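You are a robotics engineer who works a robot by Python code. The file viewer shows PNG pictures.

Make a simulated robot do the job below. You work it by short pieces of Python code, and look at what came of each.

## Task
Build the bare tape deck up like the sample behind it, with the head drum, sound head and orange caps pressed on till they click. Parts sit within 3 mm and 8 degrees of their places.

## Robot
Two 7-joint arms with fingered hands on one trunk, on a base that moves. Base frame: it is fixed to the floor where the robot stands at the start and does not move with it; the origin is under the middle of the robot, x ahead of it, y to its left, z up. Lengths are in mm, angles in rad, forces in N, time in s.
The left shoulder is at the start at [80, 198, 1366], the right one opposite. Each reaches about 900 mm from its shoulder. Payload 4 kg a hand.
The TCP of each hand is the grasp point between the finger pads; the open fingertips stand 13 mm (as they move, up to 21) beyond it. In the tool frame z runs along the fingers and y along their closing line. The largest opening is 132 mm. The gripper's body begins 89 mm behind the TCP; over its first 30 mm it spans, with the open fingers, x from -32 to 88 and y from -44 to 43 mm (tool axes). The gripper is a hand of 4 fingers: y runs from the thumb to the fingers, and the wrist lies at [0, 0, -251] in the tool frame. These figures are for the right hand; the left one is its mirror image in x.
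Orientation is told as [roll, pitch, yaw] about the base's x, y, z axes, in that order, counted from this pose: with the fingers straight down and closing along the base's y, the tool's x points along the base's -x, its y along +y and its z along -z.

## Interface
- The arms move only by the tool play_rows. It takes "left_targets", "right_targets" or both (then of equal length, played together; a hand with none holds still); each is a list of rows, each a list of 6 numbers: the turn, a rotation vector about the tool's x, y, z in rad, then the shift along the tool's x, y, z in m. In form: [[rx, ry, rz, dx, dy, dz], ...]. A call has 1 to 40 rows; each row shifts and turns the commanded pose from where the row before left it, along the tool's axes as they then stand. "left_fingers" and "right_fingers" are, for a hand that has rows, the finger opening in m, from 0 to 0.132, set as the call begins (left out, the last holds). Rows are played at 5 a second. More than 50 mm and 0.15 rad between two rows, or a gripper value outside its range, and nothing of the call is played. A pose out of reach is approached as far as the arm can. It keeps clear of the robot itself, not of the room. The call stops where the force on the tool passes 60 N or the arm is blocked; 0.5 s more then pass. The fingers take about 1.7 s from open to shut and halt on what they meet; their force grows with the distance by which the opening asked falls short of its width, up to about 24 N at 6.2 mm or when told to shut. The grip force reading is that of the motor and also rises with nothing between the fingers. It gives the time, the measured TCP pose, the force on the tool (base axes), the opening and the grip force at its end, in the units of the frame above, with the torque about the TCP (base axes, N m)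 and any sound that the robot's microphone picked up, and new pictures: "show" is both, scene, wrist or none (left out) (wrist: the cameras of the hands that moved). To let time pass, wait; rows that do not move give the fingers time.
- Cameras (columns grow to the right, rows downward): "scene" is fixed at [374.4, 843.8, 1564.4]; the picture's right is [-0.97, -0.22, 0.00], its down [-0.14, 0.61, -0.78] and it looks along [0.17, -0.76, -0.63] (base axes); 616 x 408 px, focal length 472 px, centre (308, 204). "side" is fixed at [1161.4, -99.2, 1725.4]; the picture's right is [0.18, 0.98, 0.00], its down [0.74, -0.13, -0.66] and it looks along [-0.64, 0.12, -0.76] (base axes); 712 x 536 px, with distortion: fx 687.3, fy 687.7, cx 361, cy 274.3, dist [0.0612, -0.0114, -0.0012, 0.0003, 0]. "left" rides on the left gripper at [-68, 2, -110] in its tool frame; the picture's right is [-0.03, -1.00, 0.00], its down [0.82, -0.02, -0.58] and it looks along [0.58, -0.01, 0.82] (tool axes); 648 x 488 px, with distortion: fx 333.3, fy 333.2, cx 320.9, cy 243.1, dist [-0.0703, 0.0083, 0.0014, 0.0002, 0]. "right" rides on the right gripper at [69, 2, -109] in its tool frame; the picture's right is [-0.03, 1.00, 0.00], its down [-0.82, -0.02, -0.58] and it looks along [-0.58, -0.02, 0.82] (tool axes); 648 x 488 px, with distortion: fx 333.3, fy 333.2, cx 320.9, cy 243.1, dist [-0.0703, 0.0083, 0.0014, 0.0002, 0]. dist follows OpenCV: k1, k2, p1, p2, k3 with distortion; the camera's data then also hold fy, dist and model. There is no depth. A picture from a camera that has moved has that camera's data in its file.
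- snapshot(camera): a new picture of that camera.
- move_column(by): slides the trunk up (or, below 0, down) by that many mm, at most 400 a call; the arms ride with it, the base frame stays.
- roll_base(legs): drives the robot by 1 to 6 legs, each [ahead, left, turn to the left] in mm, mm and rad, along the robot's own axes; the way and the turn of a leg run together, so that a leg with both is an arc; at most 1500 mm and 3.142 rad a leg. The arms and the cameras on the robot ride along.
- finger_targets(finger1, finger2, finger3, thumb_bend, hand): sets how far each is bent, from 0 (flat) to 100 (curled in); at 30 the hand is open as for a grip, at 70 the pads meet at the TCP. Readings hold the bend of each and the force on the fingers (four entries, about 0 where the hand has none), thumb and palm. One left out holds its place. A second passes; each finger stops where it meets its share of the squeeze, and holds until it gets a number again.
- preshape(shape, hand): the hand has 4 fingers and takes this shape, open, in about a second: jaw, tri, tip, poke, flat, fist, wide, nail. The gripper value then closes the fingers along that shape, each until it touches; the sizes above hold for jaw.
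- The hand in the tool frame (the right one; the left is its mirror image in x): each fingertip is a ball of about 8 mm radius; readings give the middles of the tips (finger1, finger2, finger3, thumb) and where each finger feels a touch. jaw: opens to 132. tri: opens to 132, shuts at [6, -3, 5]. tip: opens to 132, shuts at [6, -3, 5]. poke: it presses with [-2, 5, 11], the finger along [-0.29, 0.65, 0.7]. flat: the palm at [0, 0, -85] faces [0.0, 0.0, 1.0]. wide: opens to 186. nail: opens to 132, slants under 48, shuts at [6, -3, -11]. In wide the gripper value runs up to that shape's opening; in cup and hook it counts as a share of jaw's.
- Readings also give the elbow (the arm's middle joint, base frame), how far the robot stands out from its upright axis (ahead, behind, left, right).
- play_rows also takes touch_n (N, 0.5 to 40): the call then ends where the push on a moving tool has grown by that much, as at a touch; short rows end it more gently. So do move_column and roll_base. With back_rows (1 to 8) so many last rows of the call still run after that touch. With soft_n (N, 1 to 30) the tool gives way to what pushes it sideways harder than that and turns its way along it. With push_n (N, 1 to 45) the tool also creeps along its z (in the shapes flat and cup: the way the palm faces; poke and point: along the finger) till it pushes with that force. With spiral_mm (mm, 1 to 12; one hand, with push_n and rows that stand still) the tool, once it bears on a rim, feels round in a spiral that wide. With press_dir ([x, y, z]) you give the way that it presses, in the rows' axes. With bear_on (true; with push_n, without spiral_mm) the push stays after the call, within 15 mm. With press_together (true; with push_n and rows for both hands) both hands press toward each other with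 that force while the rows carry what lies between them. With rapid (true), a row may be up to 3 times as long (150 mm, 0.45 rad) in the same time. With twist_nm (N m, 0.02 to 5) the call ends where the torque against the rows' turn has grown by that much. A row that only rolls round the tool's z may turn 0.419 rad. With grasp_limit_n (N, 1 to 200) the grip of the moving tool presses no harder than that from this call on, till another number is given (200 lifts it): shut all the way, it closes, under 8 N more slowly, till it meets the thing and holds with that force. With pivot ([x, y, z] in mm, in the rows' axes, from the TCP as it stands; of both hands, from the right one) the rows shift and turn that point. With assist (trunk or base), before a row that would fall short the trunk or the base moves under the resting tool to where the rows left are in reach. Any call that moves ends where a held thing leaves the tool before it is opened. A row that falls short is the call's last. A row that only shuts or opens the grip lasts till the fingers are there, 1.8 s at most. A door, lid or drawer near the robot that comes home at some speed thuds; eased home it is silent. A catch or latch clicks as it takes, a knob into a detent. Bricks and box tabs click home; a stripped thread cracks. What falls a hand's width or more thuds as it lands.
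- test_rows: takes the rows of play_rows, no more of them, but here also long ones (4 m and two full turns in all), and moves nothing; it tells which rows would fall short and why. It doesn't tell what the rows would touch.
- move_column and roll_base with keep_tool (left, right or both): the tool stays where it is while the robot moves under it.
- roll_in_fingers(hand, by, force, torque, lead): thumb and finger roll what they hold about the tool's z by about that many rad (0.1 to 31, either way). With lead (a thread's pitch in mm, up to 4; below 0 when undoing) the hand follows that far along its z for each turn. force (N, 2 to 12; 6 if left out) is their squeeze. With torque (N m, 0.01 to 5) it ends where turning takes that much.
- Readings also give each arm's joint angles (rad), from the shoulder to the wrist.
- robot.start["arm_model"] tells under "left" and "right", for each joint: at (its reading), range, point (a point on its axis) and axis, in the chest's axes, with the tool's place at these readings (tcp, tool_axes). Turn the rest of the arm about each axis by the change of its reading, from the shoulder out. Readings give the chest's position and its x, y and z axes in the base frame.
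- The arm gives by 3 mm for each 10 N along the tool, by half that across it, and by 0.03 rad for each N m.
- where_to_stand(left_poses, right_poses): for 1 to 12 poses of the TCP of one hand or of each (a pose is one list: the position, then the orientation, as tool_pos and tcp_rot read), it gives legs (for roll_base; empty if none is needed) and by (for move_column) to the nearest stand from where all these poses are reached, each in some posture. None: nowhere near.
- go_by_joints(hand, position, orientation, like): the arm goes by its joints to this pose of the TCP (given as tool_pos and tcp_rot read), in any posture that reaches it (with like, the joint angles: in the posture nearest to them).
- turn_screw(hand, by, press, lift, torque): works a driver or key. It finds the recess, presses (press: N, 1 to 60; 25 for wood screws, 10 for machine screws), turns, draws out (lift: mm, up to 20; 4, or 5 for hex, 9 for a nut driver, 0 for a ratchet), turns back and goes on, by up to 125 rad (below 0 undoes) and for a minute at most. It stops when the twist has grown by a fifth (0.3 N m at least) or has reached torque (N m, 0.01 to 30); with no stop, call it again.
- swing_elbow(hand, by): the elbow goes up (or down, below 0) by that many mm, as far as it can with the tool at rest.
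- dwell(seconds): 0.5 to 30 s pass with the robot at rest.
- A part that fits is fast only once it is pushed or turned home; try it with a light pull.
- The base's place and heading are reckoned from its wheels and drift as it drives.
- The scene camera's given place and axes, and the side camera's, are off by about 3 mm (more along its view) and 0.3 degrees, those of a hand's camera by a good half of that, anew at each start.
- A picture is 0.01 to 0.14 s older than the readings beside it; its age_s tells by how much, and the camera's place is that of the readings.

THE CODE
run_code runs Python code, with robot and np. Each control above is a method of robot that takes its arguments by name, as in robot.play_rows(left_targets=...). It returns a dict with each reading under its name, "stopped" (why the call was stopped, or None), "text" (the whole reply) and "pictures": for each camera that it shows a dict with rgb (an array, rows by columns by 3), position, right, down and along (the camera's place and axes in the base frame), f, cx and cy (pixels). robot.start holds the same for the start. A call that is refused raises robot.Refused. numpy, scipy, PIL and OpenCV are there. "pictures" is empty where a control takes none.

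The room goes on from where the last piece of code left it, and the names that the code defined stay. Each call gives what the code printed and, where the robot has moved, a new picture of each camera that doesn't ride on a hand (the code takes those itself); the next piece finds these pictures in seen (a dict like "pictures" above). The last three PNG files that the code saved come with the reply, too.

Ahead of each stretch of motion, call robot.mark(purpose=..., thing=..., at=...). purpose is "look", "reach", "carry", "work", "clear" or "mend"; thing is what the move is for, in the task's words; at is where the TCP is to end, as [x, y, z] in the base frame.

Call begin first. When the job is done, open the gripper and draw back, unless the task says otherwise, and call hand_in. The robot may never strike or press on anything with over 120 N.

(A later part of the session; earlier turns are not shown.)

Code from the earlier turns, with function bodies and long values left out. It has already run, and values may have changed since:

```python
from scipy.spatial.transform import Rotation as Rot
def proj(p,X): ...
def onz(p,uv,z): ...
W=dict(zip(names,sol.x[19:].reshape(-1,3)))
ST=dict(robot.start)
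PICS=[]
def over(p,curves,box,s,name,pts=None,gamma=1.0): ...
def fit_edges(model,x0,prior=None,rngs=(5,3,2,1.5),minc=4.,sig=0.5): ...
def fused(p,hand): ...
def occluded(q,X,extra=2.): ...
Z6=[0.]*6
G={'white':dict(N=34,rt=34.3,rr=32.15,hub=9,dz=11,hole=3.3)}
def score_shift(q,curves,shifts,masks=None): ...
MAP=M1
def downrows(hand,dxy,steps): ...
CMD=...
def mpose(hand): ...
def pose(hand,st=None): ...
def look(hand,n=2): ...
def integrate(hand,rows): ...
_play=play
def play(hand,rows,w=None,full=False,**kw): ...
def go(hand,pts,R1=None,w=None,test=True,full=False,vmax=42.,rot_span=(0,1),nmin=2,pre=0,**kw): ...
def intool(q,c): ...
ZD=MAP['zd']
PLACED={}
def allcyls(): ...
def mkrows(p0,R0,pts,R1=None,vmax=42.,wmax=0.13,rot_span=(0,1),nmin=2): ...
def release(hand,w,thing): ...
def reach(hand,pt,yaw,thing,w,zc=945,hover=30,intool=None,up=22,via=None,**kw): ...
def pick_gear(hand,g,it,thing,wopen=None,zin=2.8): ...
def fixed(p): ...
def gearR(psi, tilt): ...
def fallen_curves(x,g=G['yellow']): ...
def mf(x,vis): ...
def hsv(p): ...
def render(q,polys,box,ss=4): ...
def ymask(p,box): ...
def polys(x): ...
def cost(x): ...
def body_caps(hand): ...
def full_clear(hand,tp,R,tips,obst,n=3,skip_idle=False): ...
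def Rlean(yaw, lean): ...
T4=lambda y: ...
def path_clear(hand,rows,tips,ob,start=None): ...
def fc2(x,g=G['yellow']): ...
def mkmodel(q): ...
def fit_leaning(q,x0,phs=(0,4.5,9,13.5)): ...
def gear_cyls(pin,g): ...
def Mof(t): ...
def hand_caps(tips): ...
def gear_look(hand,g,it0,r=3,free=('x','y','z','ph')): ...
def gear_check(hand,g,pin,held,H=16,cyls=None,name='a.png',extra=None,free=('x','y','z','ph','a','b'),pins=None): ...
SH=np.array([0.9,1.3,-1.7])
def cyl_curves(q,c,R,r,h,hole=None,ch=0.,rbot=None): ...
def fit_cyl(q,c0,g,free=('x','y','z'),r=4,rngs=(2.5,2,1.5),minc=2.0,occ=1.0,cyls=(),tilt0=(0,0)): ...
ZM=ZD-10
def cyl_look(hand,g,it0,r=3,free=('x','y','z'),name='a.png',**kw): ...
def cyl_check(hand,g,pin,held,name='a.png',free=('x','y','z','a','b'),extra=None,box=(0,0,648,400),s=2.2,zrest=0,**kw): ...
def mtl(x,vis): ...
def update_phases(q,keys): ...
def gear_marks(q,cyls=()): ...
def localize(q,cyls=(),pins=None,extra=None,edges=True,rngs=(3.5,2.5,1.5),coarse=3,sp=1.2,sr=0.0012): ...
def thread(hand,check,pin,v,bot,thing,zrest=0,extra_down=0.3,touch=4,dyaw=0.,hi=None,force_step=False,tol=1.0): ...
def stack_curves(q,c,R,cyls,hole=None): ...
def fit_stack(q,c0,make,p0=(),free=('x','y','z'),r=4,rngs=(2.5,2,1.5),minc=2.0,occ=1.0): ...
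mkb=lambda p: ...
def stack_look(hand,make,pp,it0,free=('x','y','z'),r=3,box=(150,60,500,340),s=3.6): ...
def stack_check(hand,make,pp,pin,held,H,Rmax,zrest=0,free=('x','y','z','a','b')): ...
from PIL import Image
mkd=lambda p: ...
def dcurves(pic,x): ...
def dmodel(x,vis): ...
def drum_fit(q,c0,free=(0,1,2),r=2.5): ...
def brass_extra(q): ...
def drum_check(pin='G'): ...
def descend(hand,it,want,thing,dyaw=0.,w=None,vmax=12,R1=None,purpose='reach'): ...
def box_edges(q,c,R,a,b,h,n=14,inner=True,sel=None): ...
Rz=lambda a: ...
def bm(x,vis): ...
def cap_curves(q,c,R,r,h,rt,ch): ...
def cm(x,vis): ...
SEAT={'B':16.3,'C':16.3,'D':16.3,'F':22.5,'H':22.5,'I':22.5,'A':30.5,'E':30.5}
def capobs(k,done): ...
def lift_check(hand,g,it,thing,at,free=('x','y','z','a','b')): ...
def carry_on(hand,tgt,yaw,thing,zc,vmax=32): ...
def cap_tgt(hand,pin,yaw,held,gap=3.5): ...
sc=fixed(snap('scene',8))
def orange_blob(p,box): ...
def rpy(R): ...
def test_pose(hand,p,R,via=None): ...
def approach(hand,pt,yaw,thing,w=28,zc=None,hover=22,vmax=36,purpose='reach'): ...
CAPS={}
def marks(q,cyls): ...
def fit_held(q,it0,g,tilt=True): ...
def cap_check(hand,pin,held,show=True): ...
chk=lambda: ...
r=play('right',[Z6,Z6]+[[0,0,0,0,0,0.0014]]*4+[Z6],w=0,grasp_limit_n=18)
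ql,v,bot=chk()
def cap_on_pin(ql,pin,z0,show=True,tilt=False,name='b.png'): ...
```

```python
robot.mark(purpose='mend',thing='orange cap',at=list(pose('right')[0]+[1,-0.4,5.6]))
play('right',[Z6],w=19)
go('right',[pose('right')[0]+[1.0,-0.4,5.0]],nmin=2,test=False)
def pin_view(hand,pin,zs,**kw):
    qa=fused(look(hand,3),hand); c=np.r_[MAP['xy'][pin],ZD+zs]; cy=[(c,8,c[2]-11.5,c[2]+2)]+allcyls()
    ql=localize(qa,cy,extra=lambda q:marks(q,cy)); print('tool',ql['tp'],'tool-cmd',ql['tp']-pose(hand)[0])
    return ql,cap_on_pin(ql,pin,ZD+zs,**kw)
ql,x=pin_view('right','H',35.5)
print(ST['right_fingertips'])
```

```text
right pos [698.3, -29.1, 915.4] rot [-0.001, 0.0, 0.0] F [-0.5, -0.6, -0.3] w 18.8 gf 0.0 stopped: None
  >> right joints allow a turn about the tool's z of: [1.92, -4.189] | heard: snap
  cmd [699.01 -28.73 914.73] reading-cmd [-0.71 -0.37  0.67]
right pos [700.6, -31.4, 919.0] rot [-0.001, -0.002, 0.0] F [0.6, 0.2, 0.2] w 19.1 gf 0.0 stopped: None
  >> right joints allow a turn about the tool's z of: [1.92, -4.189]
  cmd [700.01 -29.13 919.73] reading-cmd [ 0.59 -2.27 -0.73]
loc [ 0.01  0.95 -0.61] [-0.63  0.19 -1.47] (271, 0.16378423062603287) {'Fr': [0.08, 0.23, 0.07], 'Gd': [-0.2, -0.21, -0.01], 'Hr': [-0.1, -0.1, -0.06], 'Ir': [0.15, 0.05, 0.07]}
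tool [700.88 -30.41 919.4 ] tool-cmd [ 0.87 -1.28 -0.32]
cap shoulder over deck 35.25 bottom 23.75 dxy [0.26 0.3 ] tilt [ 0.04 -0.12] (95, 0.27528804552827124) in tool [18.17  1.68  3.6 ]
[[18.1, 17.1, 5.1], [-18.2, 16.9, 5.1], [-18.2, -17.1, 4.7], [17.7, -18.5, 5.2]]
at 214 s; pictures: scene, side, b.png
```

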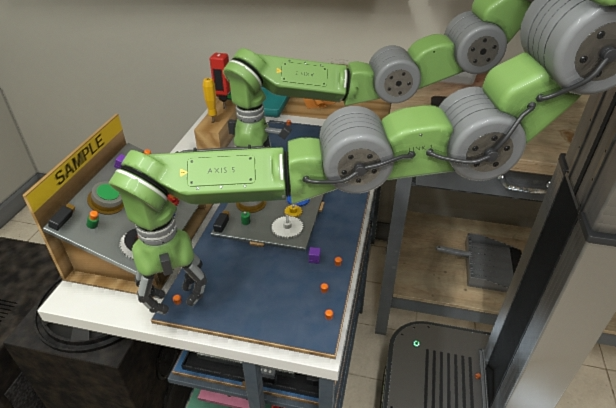

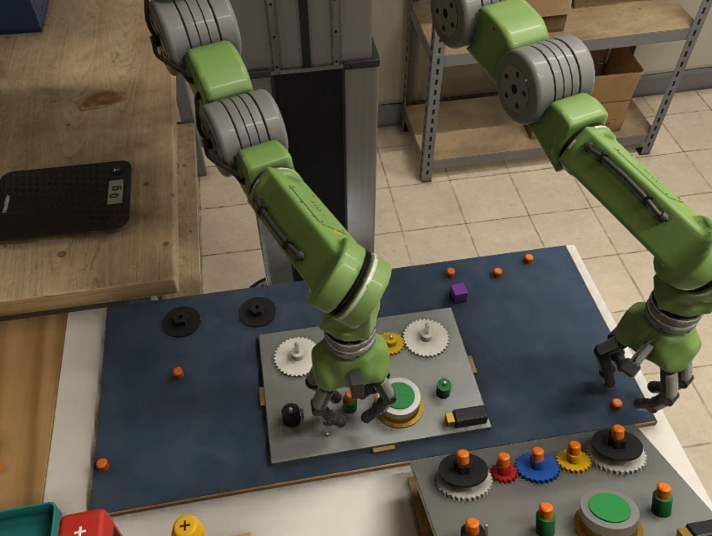

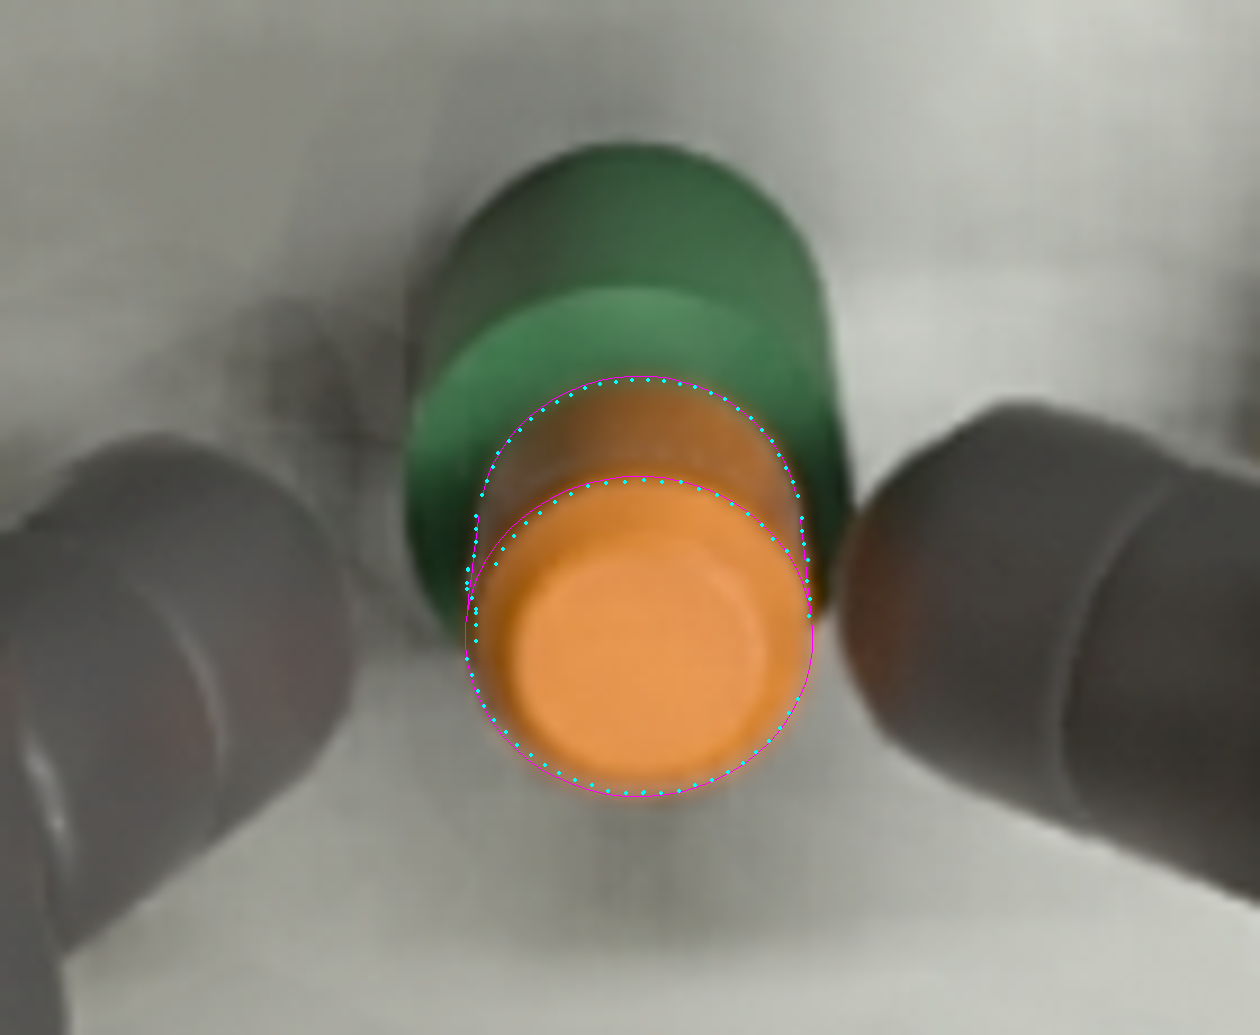

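```python
robot.mark(purpose='work',thing='orange cap',at=list(pose('right')[0]+[0,1.3,1]))
r=play('right',[[0,0,0,0.0003,0.0013,0]]+[Z6]*3,w=0,grasp_limit_n=200)
print(ST['right_finger forces'],r.get('right_touch'))
ql,x=pin_view('right','H',35.3,name='a.png')
r=play('right',[[0,0,0,0,0,-0.001],[0,0,0,0,0,-0.001],Z6,Z6])
print(ST['right_finger forces'],r.get('right_touch'),r.get('right_mean force'))
ql,x=pin_view('right','H',35.3)
```

```text
right pos [701.0, -29.5, 920.4] rot [-0.001, 0.0, 0.0] F [0.0, -0.2, 0.6] w 6.6 gf 13.1 stopped: None
  >> right joints allow a turn about the tool's z of: [1.92, -4.189]
  cmd [699.71 -27.83 919.73] reading-cmd [ 1.29 -1.67  0.67]
[0.2, 0.0, 0.0, 0.1, 0.5, 0.0] [None, None, None, [18.2, -5.8, 5.0]]
loc [-0.82  1.02 -1.68] [-0.84  0.33 -2.06] (272, 0.21021038169044842) {'Fr': [0.07, 0.22, 0.06], 'Gd': [-0.26, -0.21, -0.03], 'Hr': [-0.09, -0.11, -0.09], 'Ir': [0.16, 0.01, -1.3]}
tool [700.65 -29.23 919.54] tool-cmd [ 0.94 -1.4  -0.19]
cap shoulder over deck 35.60 bottom 24.10 dxy [0.15 0.27] tilt [ 0.11 -0.2 ] (66, 0.22477882700636906) in tool [18.04  0.47  3.41]
right pos [699.0, -29.0, 920.3] rot [-0.001, -0.002, 0.0] F [-1.5, -0.7, -3.6] w 7.2 gf 24.4 stopped: None
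  >> right joints allow a turn about the tool's z of: [1.92, -4.189]
  cmd [699.71 -27.83 921.73] reading-cmd [-0.71 -1.17 -1.43]
[20.9, 0.0, 0.0, 0.1, 20.8, 0.1] [[17.3, 7.0, 4.8], None, None, [18.3, -6.1, 3.9]] [-2.61, 0.04, -2.91]
loc [ 0.58 -0.15 -1.18] [-0.95  0.39 -1.96] (268, 0.17126988691476802) {'Fr': [0.07, 0.24, 0.09], 'Gd': [-0.22, -0.22, -0.02], 'Hr': [-0.08, -0.12, -0.08], 'Ir': [0.16, 0.04, -1.67]}
tool [699.84 -29.36 919.18] tool-cmd [ 0.13 -1.53 -2.55]
cap shoulder over deck 35.60 bottom 24.10 dxy [0.13 0.11] tilt [ 0.32 -0.12] (49, 0.28322242951193194) in tool [17.25  0.44  3.03]
at 216 s; pictures: scene, side, a.png, b.png
```

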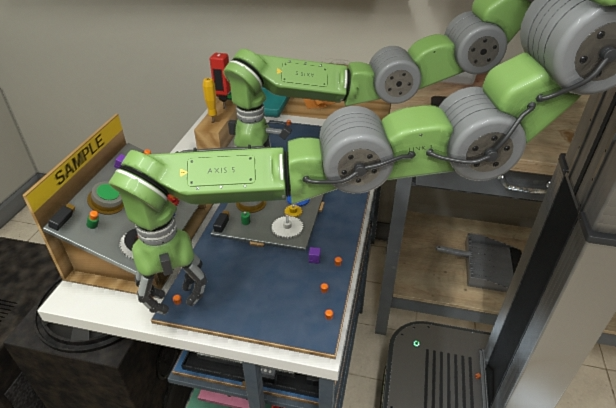

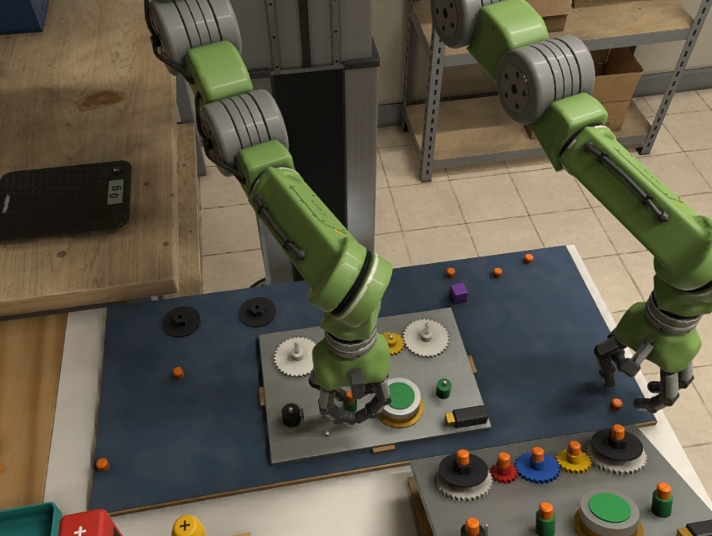

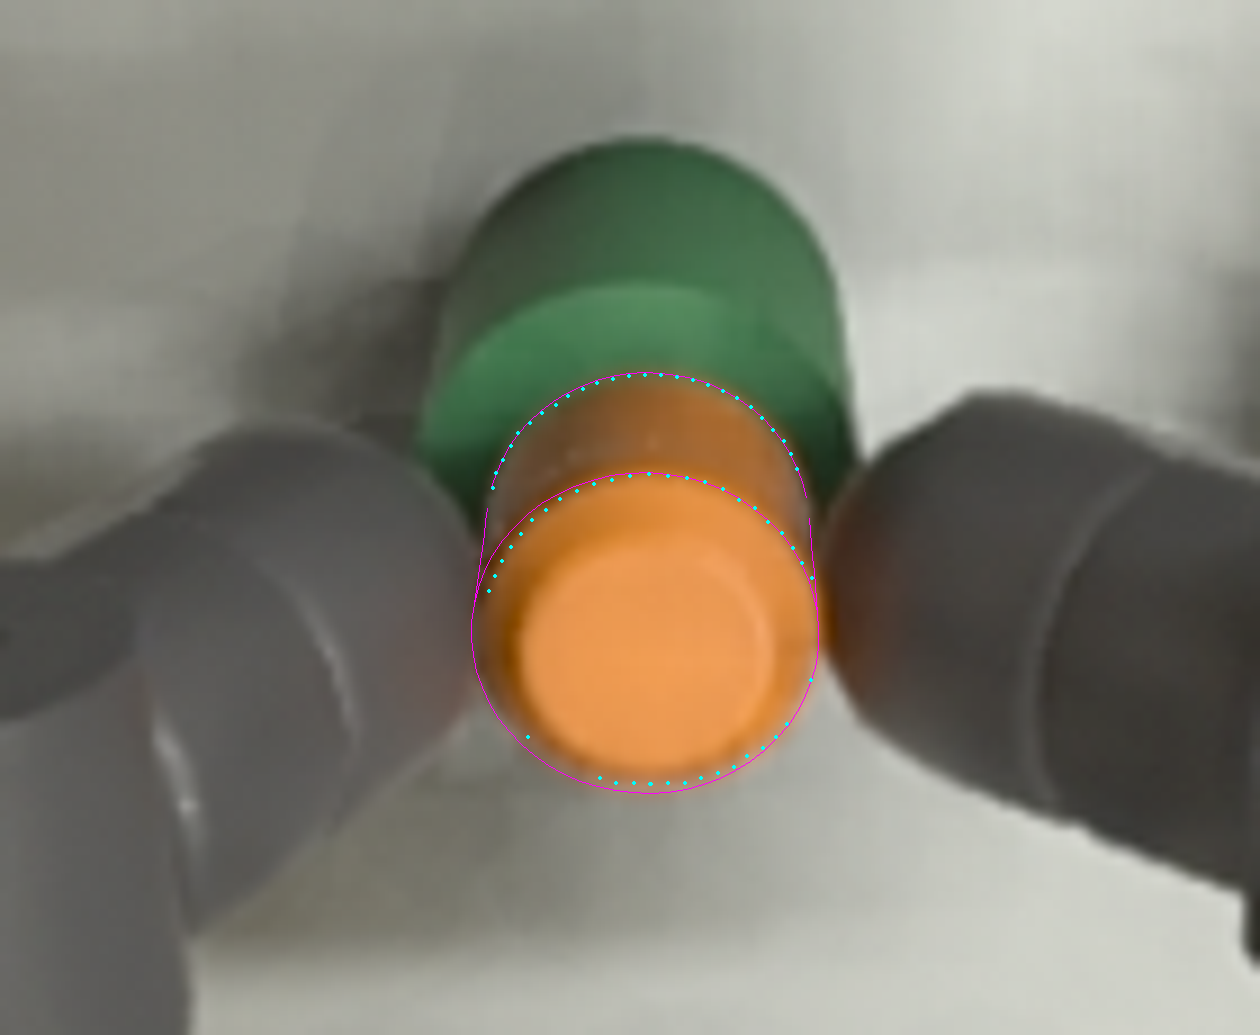

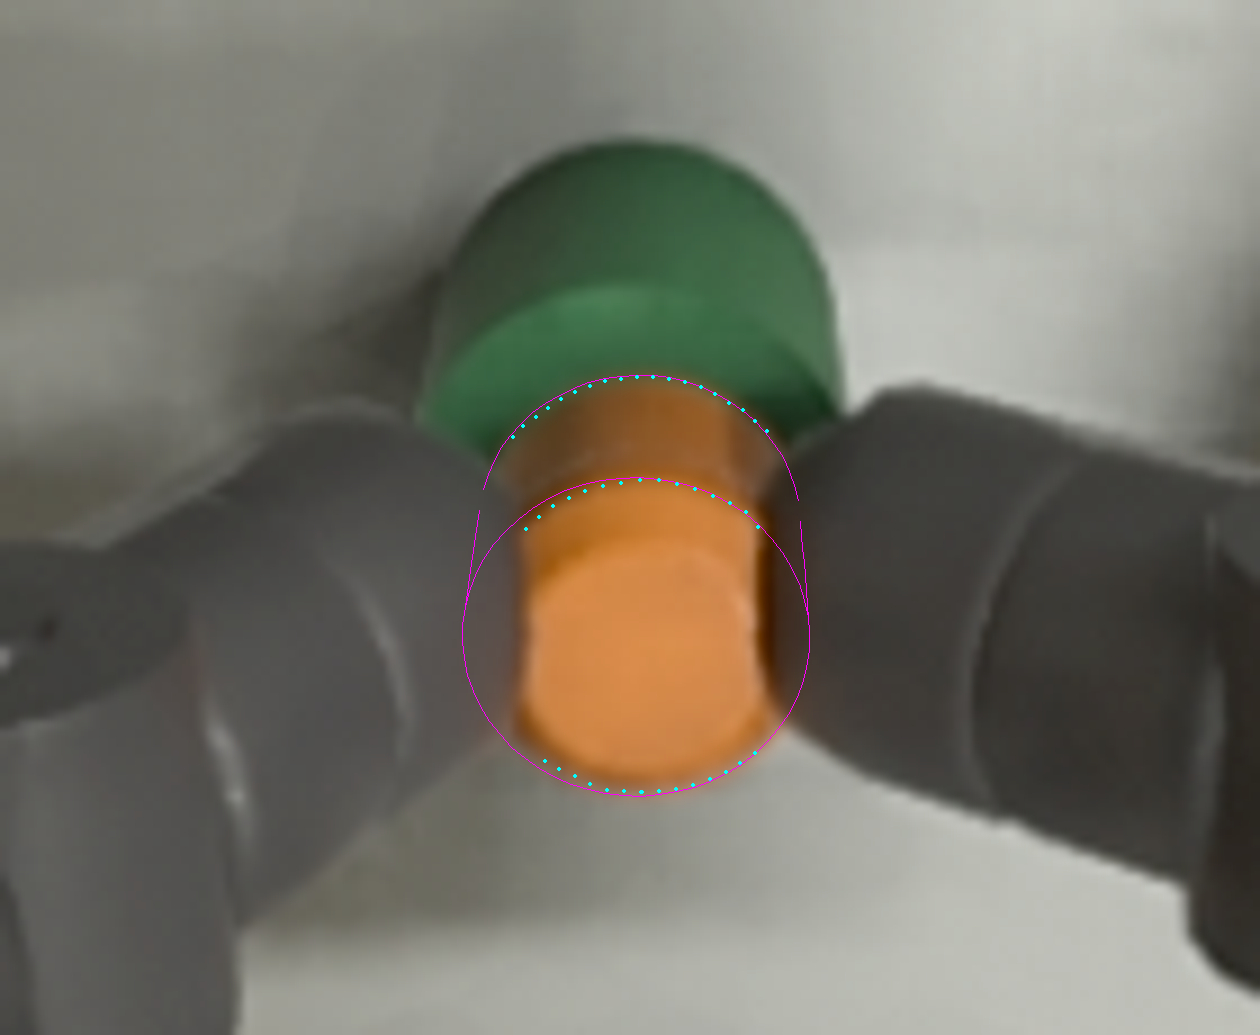

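```python
def capped(pin,zs):
    CAPS[pin]=zs; PLACED['c'+pin]=[(MAP['xy'][pin],7,ZD+zs-11.5,ZD+zs),(MAP['xy'][pin],5,ZD+zs,ZD+zs+2)]
capped('H',35.6)
for k in 'FHI': SEAT[k]=24.1
for k in 'BCD': SEAT[k]=18.1
for k in 'AE': SEAT[k]=32.1
print('tray',onz(sc,np.array([[278.,116],[240,113]]),866).round(), 'rim',onz(sc,np.array([[282.,108],[240,104]]),895).round())
yI=np.radians(75)
release('right',21,'orange cap')
reach('right',W['cap2']+SH,yI,'orange cap',w=26,zc=948,hover=22,up=20)
q=fused(look('right'),'right')
q,v,it=cyl_look('right',G['cap'],intool(q,np.r_[(W['cap2']+SH)[:2],ZM+11.5]),r=4)
Image.fromarray(q['rgb'].astype(np.uint8)).resize((1296,976),Image.LANCZOS).save('b.png')
```

```text
tray [[ 754. -408.  866.]
 [ 874. -401.  866.]] rim [[ 740. -408.  895.]
 [ 872. -405.  895.]]
right pos [698.7, -29.4, 920.3] rot [-0.001, 0.0, 0.0] F [-0.1, 0.0, -0.1] w 20.8 gf 0.0 stopped: None
  >> right joints allow a turn about the tool's z of: [1.92, -4.189]
  cmd [699.71 -27.83 921.73] reading-cmd [-1.01 -1.57 -1.43]
right pos [709.6, -342.3, 906.4] rot [0.004, -0.003, 1.304] F [0.5, -0.1, -0.7] w 26.3 gf 0.1 stopped: None
  >> right joints allow a turn about the tool's z of: [3.665, -2.443]
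  cmd [ 709.23 -341.73  906.92] reading-cmd [ 0.37 -0.57 -0.52]
(99, 0.09302035076553268) in tool [18.14  0.01 24.21] tilt [0. 0.] r,h,hole [ 7.03 11.5   0.  ]
at 223 s; pictures: scene, side, a.png, b.png
```

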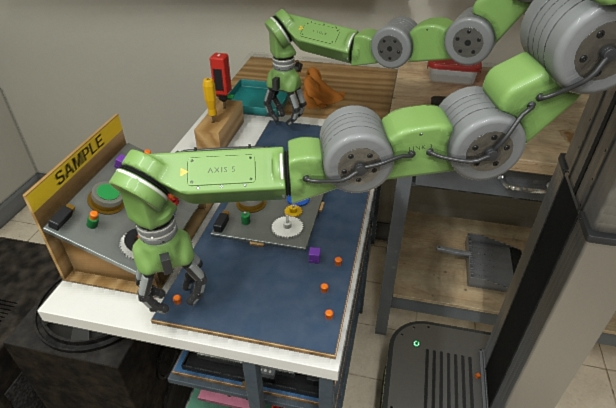

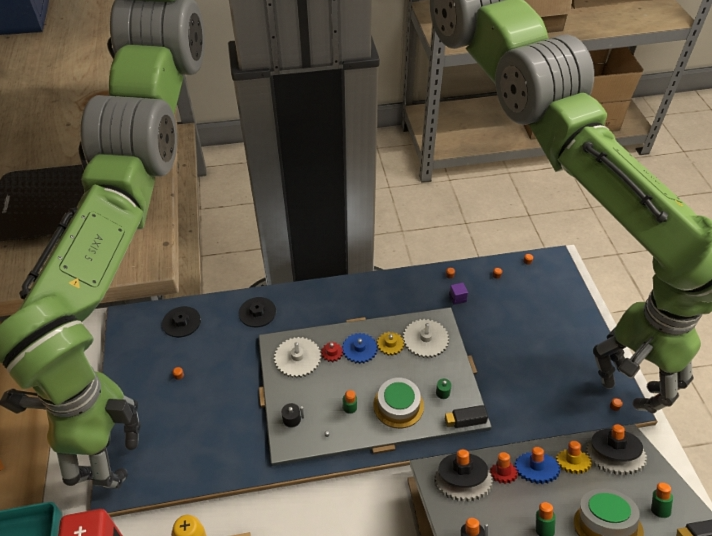

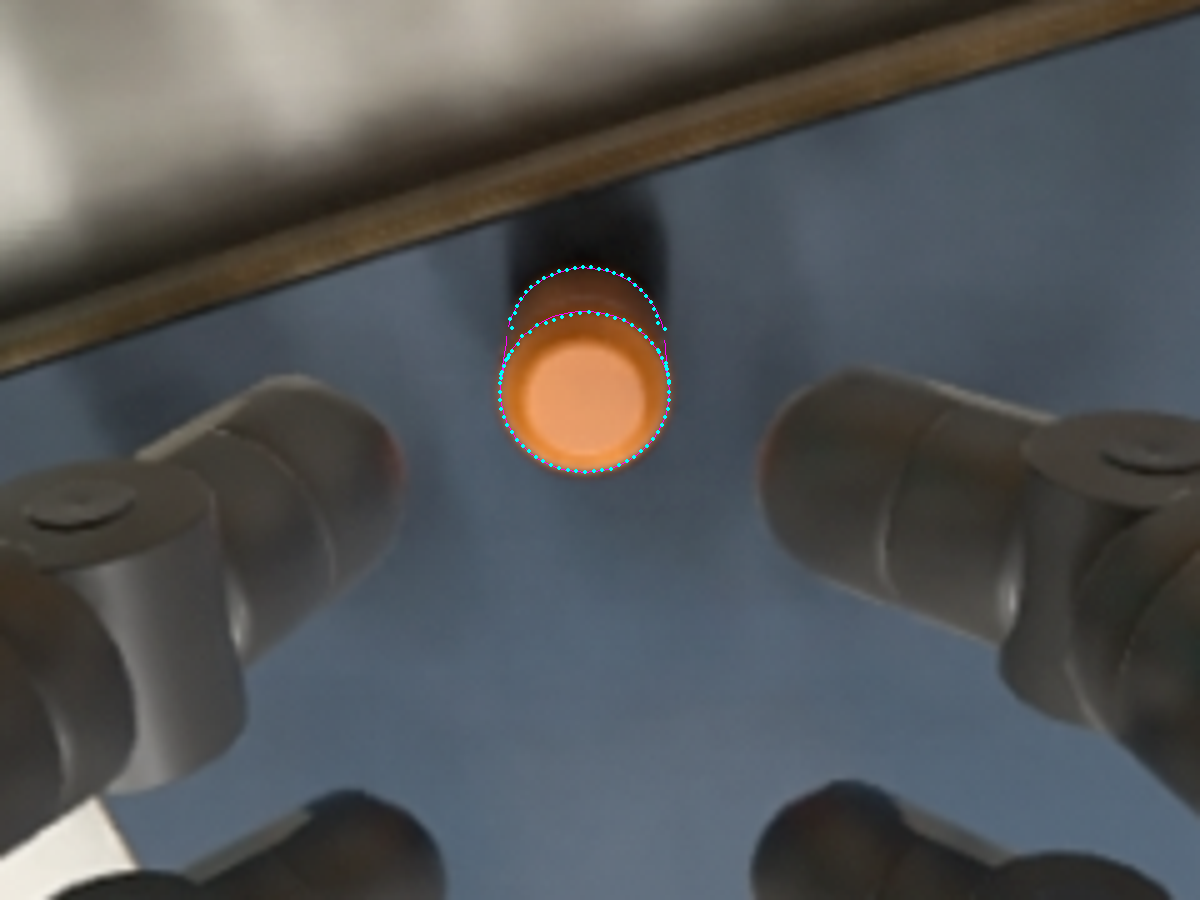

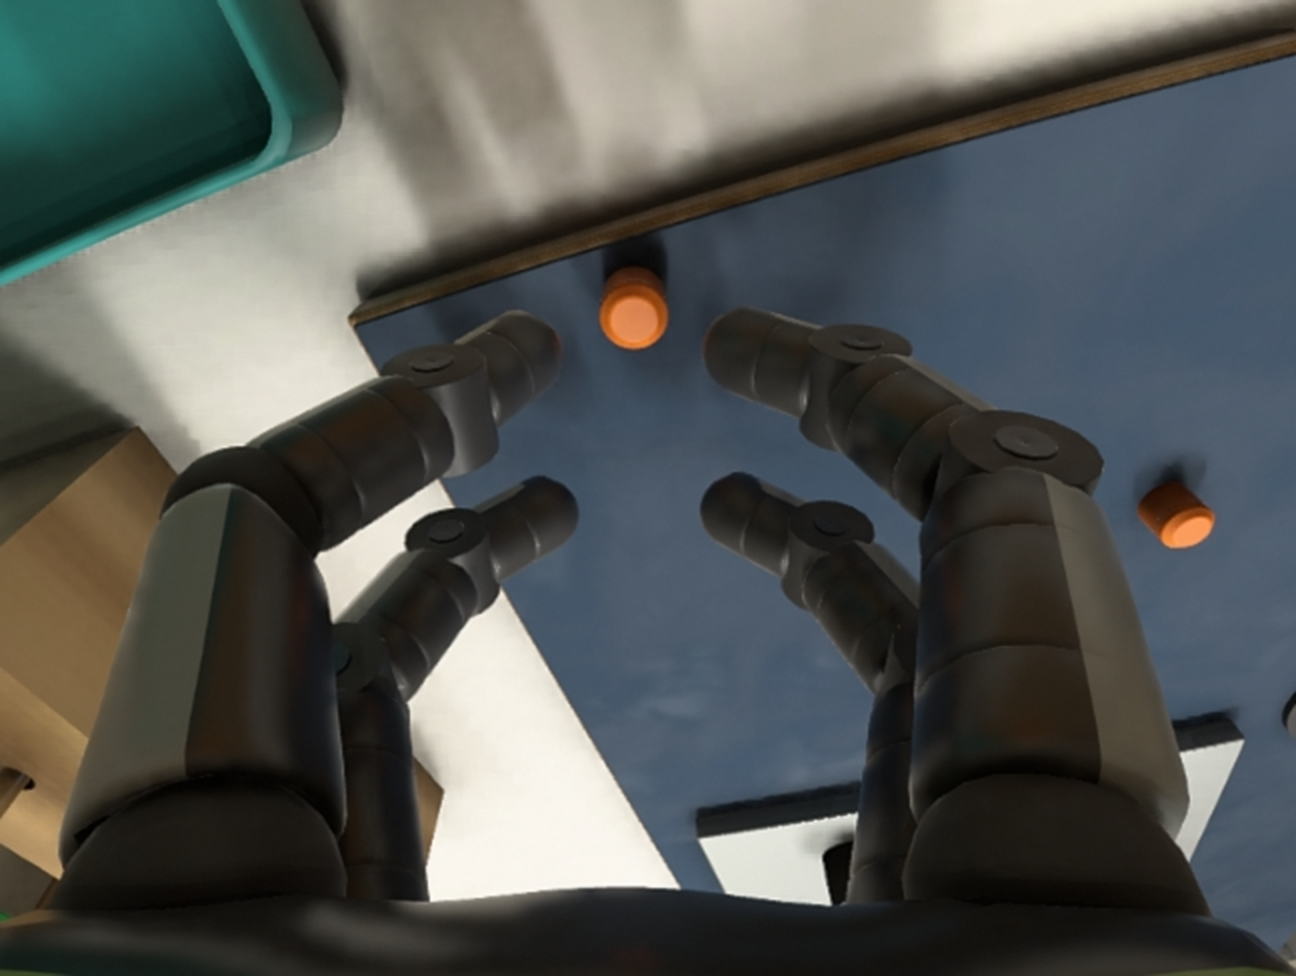

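```python
def cap_grab(hand,it,pin,yaw,zw=4.3):
    sx=1 if hand=='right' else -1
    descend(hand,it,[17.5*sx,-0.2,zw],'orange cap',w=23)
    q,v,it=cyl_look(hand,G['cap'],[17.5*sx,-0.2,4.6],r=3)
    fz=ST[hand+'_contact_force'][2]
    ex=it[0]-17.5*sx; ez=max(it[2]-4.6,0) if fz<1.2 else (-(fz-2)*0.5 if fz>2.5 else 0)
    if abs(ex)>0.6 or abs(ez)>0.5 or abs(it[1])>1.5:
        play(hand,[[0,0,0,ex*0.8/1000,(it[1]+0.2)*0.7/1000,ez/1000]])
        q,v,it=cyl_look(hand,G['cap'],[17.5*sx,-0.2,4.6],r=2)
    if abs(it[0]-17.5*sx)>1.0 or it[2]>5.6 or abs(it[1])>2: print('not centred'); return None
    r=play(hand,[Z6]*5,w=0,grasp_limit_n=5); ff=ST[hand+'_finger forces']
    print(ST[hand+'_fingertips'],ff,r.get(hand+'_touch'))
    q,v,it=cyl_look(hand,G['cap'],it,r=2,free=('x','y','z'))
    if min(ff[0],ff[4])<2.5: print('weak'); return None
    q,v,it2=lift_check(hand,G['cap'],it,'orange cap',cap_tgt(hand,pin,yaw,it))
    print('moved',it2-it)
    return it2
it2=cap_grab('right',it,'I',yI)
```

```text
right pos [711.9, -343.9, 886.7] rot [0.002, -0.001, 1.304] F [-0.4, -0.6, 2.8] w 20.9 gf 0.1 stopped: None
  >> right joints allow a turn about the tool's z of: [3.665, -2.443]
  cmd [ 708.86 -342.29  887.01] reading-cmd [ 3.04 -1.61 -0.31]
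(102, 0.12032594782453193) in tool [16.68  0.49  4.74] tilt [0. 0.] r,h,hole [ 7.03 11.5   0.  ]
right pos [709.6, -342.6, 887.1] rot [0.0, -0.004, 1.303] F [-1.0, 0.5, 2.9] w 24.3 gf 5.1 stopped: None
  >> right joints allow a turn about the tool's z of: [3.665, -2.443]
  cmd [ 708.56 -341.54  887.41] reading-cmd [ 1.04 -1.06 -0.31]
(101, 0.13129010920064754) in tool [16.91 -0.2   4.63] tilt [0. 0.] r,h,hole [ 7.03 11.5   0.  ]
right pos [709.0, -342.6, 886.1] rot [0.002, -0.004, 1.303] F [0.6, 0.8, 1.6] w 12.5 gf 5.2 stopped: None
  >> right joints allow a turn about the tool's z of: [3.665, -2.443]
  cmd [ 708.56 -341.54  887.41] reading-cmd [ 0.44 -1.06 -1.31]
[[18.1, 11.3, 3.9], [-17.4, 7.9, 2.5], [-18.3, -8.6, 3.2], [18.0, -14.3, 4.4]] [3.5, 0.0, 0.0, 0.0, 4.0, 0.0] [[19.2, 5.4, 4.7], None, None, [17.9, -8.6, 5.9]]
(53, 0.14382794216678385) in tool [17.72 -0.88  4.24] tilt [0. 0.] r,h,hole [ 7.03 11.5   0.  ]
right pos [708.7, -342.4, 898.6] rot [0.002, -0.005, 1.303] F [-0.7, -0.5, 0.7] w 12.0 gf 5.2 stopped: None
  >> right joints allow a turn about the tool's z of: [3.665, -2.443]
  cmd [ 708.56 -341.54  899.41] reading-cmd [ 0.14 -0.86 -0.81]
[4.3, 0.1, 0.0, 0.0, 4.3, 0.1] [[18.9, 6.2, 3.9], None, None, [18.8, -8.2, 5.1]]
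(56, 0.13061449035129816) in tool [18.41 -0.32  3.12] tilt [ 0.72 -3.11] r,h,hole [ 7.03 11.5   0.  ]
moved [ 0.69  0.56 -1.11]
at 227 s; pictures: scene, side, a.png
```

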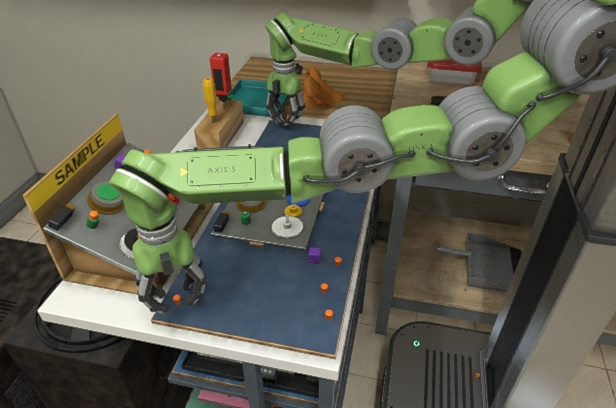

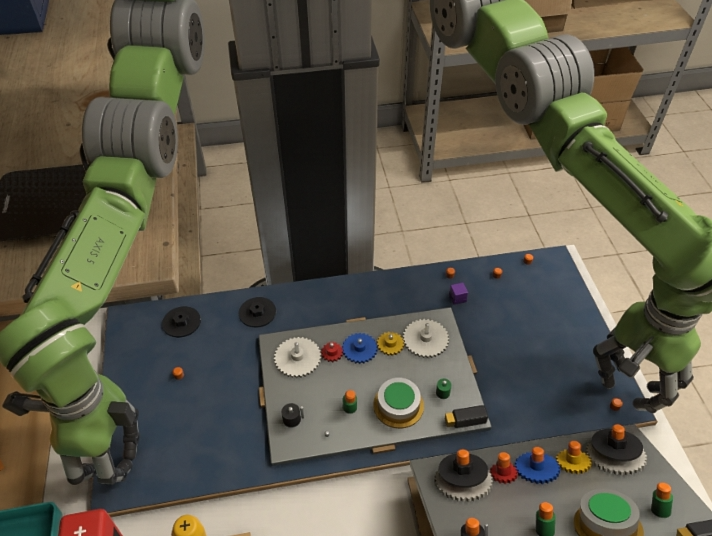

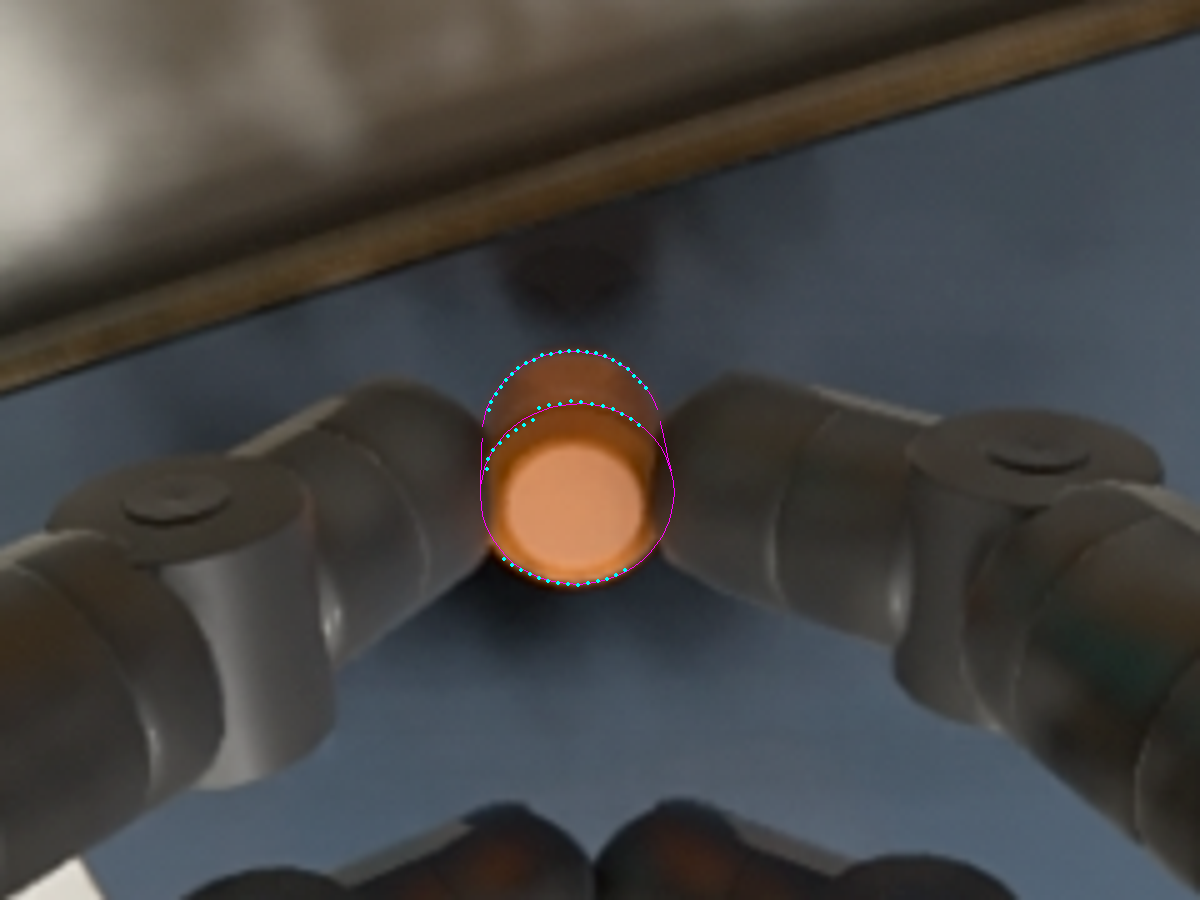

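```python
v,cs,pts,st=fit_held(q if False else fused(look('right'),'right'),[18,-0.3,4.0],G['cap']); qq=fused(PICS[-1],'right'); held=intool(qq,v); print(held,v[3:5]*57.3,v[5],st)
r=carry_on('right',cap_tgt('right','I',yI,held,gap=3.5)+[0,0,1.5],yI,'orange cap',zc=935,vmax=20)
chk=lambda:cap_check('right','I',held)
print(ST['right_finger forces'],r.get('right_touch'))
if not r['stopped']: ql,v,bot=chk()
```

```text
[18.   -0.36  4.  ] [ 0.57 -2.86] 0.04841277372371517 (57, 0.1348781351713711)
right pos [690.9, -94.3, 929.4] rot [0.002, -0.005, 1.303] F [0.1, -1.0, -1.0] w 10.9 gf 5.3 stopped: None
  >> right joints allow a turn about the tool's z of: [3.491, -2.793]
  cmd [690.11 -93.52 929.03] reading-cmd [ 0.79 -0.78  0.37]
[3.7, 0.0, 0.0, 0.1, 3.7, 0.0] [[19.0, 5.1, 4.1], None, None, [18.0, -8.3, 5.1]]
loc [-0.93 -0.16 -2.61] [ 0.27 -1.91 -0.52] (599, 0.22132979246213103) {'A': [-0.29, -0.11, 0.07], 'B': [0.12, 0.36, 0.65], 'C': [-0.08, -0.06, 0.6], 'Fr': [0.0, 0.07, 0.01], 'Gd': [-0.02, -0.83, 0.01], 'Hc': [0.12, -0.03, 0.01], 'Ir': [0.15, 0.42, -0.29]}
cap [ 686.81 -111.54  923.05] tilt deg [-0.89  1.61] dr -0.14 (60, 0.08179526020563448) in tool [17.96 -1.41  4.  ] tool-cmd [ 0.08 -0.35 -1.91]
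pin - bore(bottom) [-0.09  0.43] (top) [-0.41  0.25] gap to pin top 1.82 to seat 6.92
at 232 s; pictures: scene, side, a.png
```

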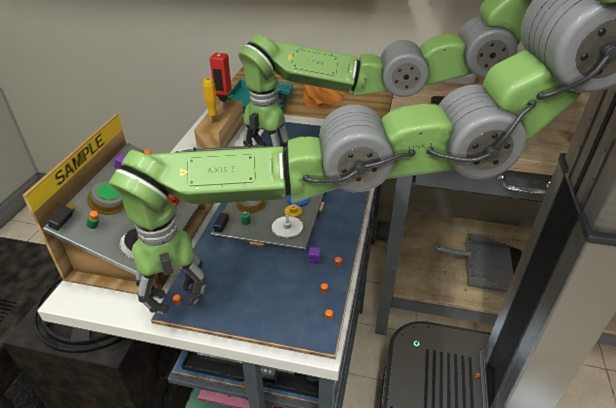

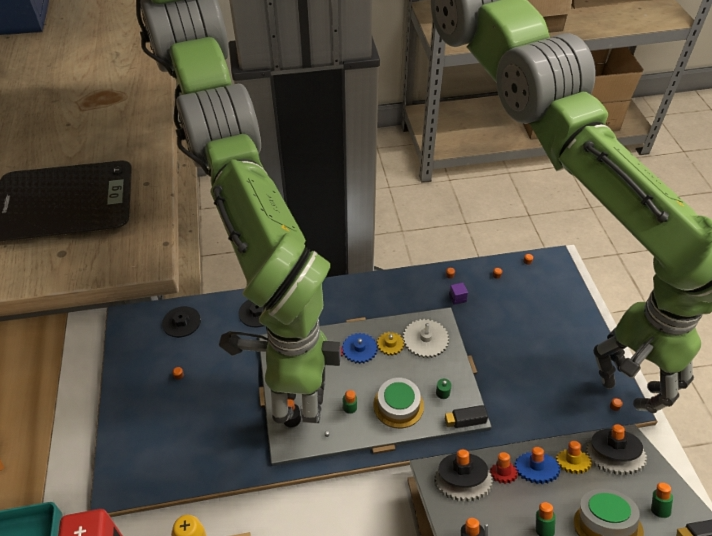

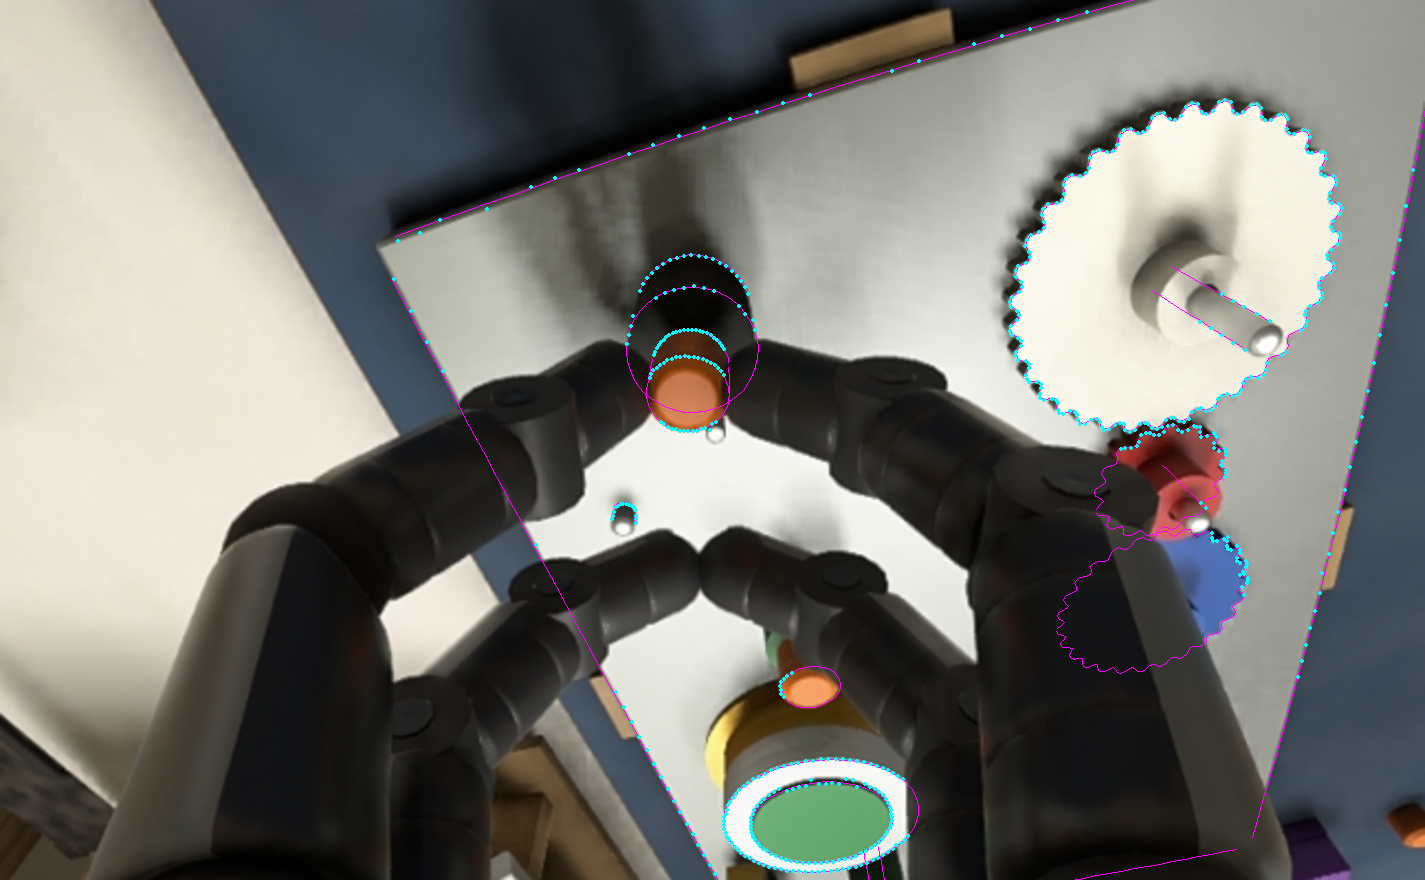

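```python
def play(hand,rows,w=None,full=False,**kw):
    p0,R0=pose(hand)
    r=_play(hand,rows,w,full,**kw)
    if r['stopped'] and "row's line" in r['stopped']:
        # the command lies on the rows' line, as far along as the tool got
        P=[p0]
        for x_ in rows: P.append(P[-1]+R0@np.array(x_[3:])*1000)
        P=np.array(P); z=mpose(hand)[0][2]; o=np.argsort(P[:,2])
        CMD[hand]=[np.array([np.interp(z,P[o,2],P[o,0]),np.interp(z,P[o,2],P[o,1]),z]),R0]
    elif r['stopped'] or 'push_n' in kw:
        CMD[hand]=[mpose(hand)[0],mpose(hand)[1] if r['stopped'] else CMD[hand][1]]; print('  (commanded pose reset to the reading)')
    else: integrate(hand,rows)
    print('  cmd',CMD[hand][0],'reading-cmd',mpose(hand)[0]-CMD[hand][0])
    return r
def cap_down(hand,pin,v,bot,extra=0.8,bias=(0,0)):
    e=MAP['xy'][pin]+bias-(0.7*bot[:2]+0.3*v[:2]); tot=bot[2]-ZD-SEAT[pin]+extra; n=int(np.ceil(tot/1.5))
    robot.mark(purpose='carry',thing='orange cap',at=list(pose(hand)[0]+[e[0],e[1],-tot]))
    r=play(hand,downrows(hand,e*0.7,[tot/n]*n),touch_n=3)
    print(ST[hand+'_finger forces'],r.get(hand+'_touch'),r.get('heard'))
    return r
cap_down('right','I',v,bot,bias=(0.1,0.25))
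ql,v,bot=chk()
```

```text
right pos [690.5, -94.7, 919.9] rot [0.005, -0.003, 1.304] F [0.5, 0.7, 0.0] w 10.5 gf 4.8 stopped: None
  >> right joints allow a turn about the tool's z of: [3.316, -2.793]
  cmd [690.05 -93.08 921.31] reading-cmd [ 0.45 -1.62 -1.41]
[5.2, 0.0, 0.1, 0.0, 3.8, 0.1] [[19.2, 6.2, 3.5], None, None, [18.0, -7.5, 5.4]] None
loc [-0.21 -0.61 -1.32] [ 0.6  -4.69  0.01] (585, 0.23460408046009903) {'A': [-0.26, -0.09, 0.03], 'B': [0.11, 0.25, -0.53], 'C': [-0.06, -0.03, 0.4], 'Fr': [0.01, 0.05, 0.01], 'Gd': [-0.06, -0.83, 0.08], 'Hc': [0.11, -0.03, -0.0], 'Hr': [0.01, -0.01, -0.01], 'Ir': [0.18, 0.5, -0.41]}
cap [ 686.84 -111.25  915.26] tilt deg [2.13 0.51] dr -0.13 (62, 0.08847541414847426) in tool [17.65 -0.84  4.  ] tool-cmd [ 0.63 -0.93 -1.97]
pin - bore(bottom) [-0.35 -0.47] (top) [-0.45 -0.05] gap to pin top -5.96 to seat -0.86
at 234 s; pictures: scene, side, a.png
```

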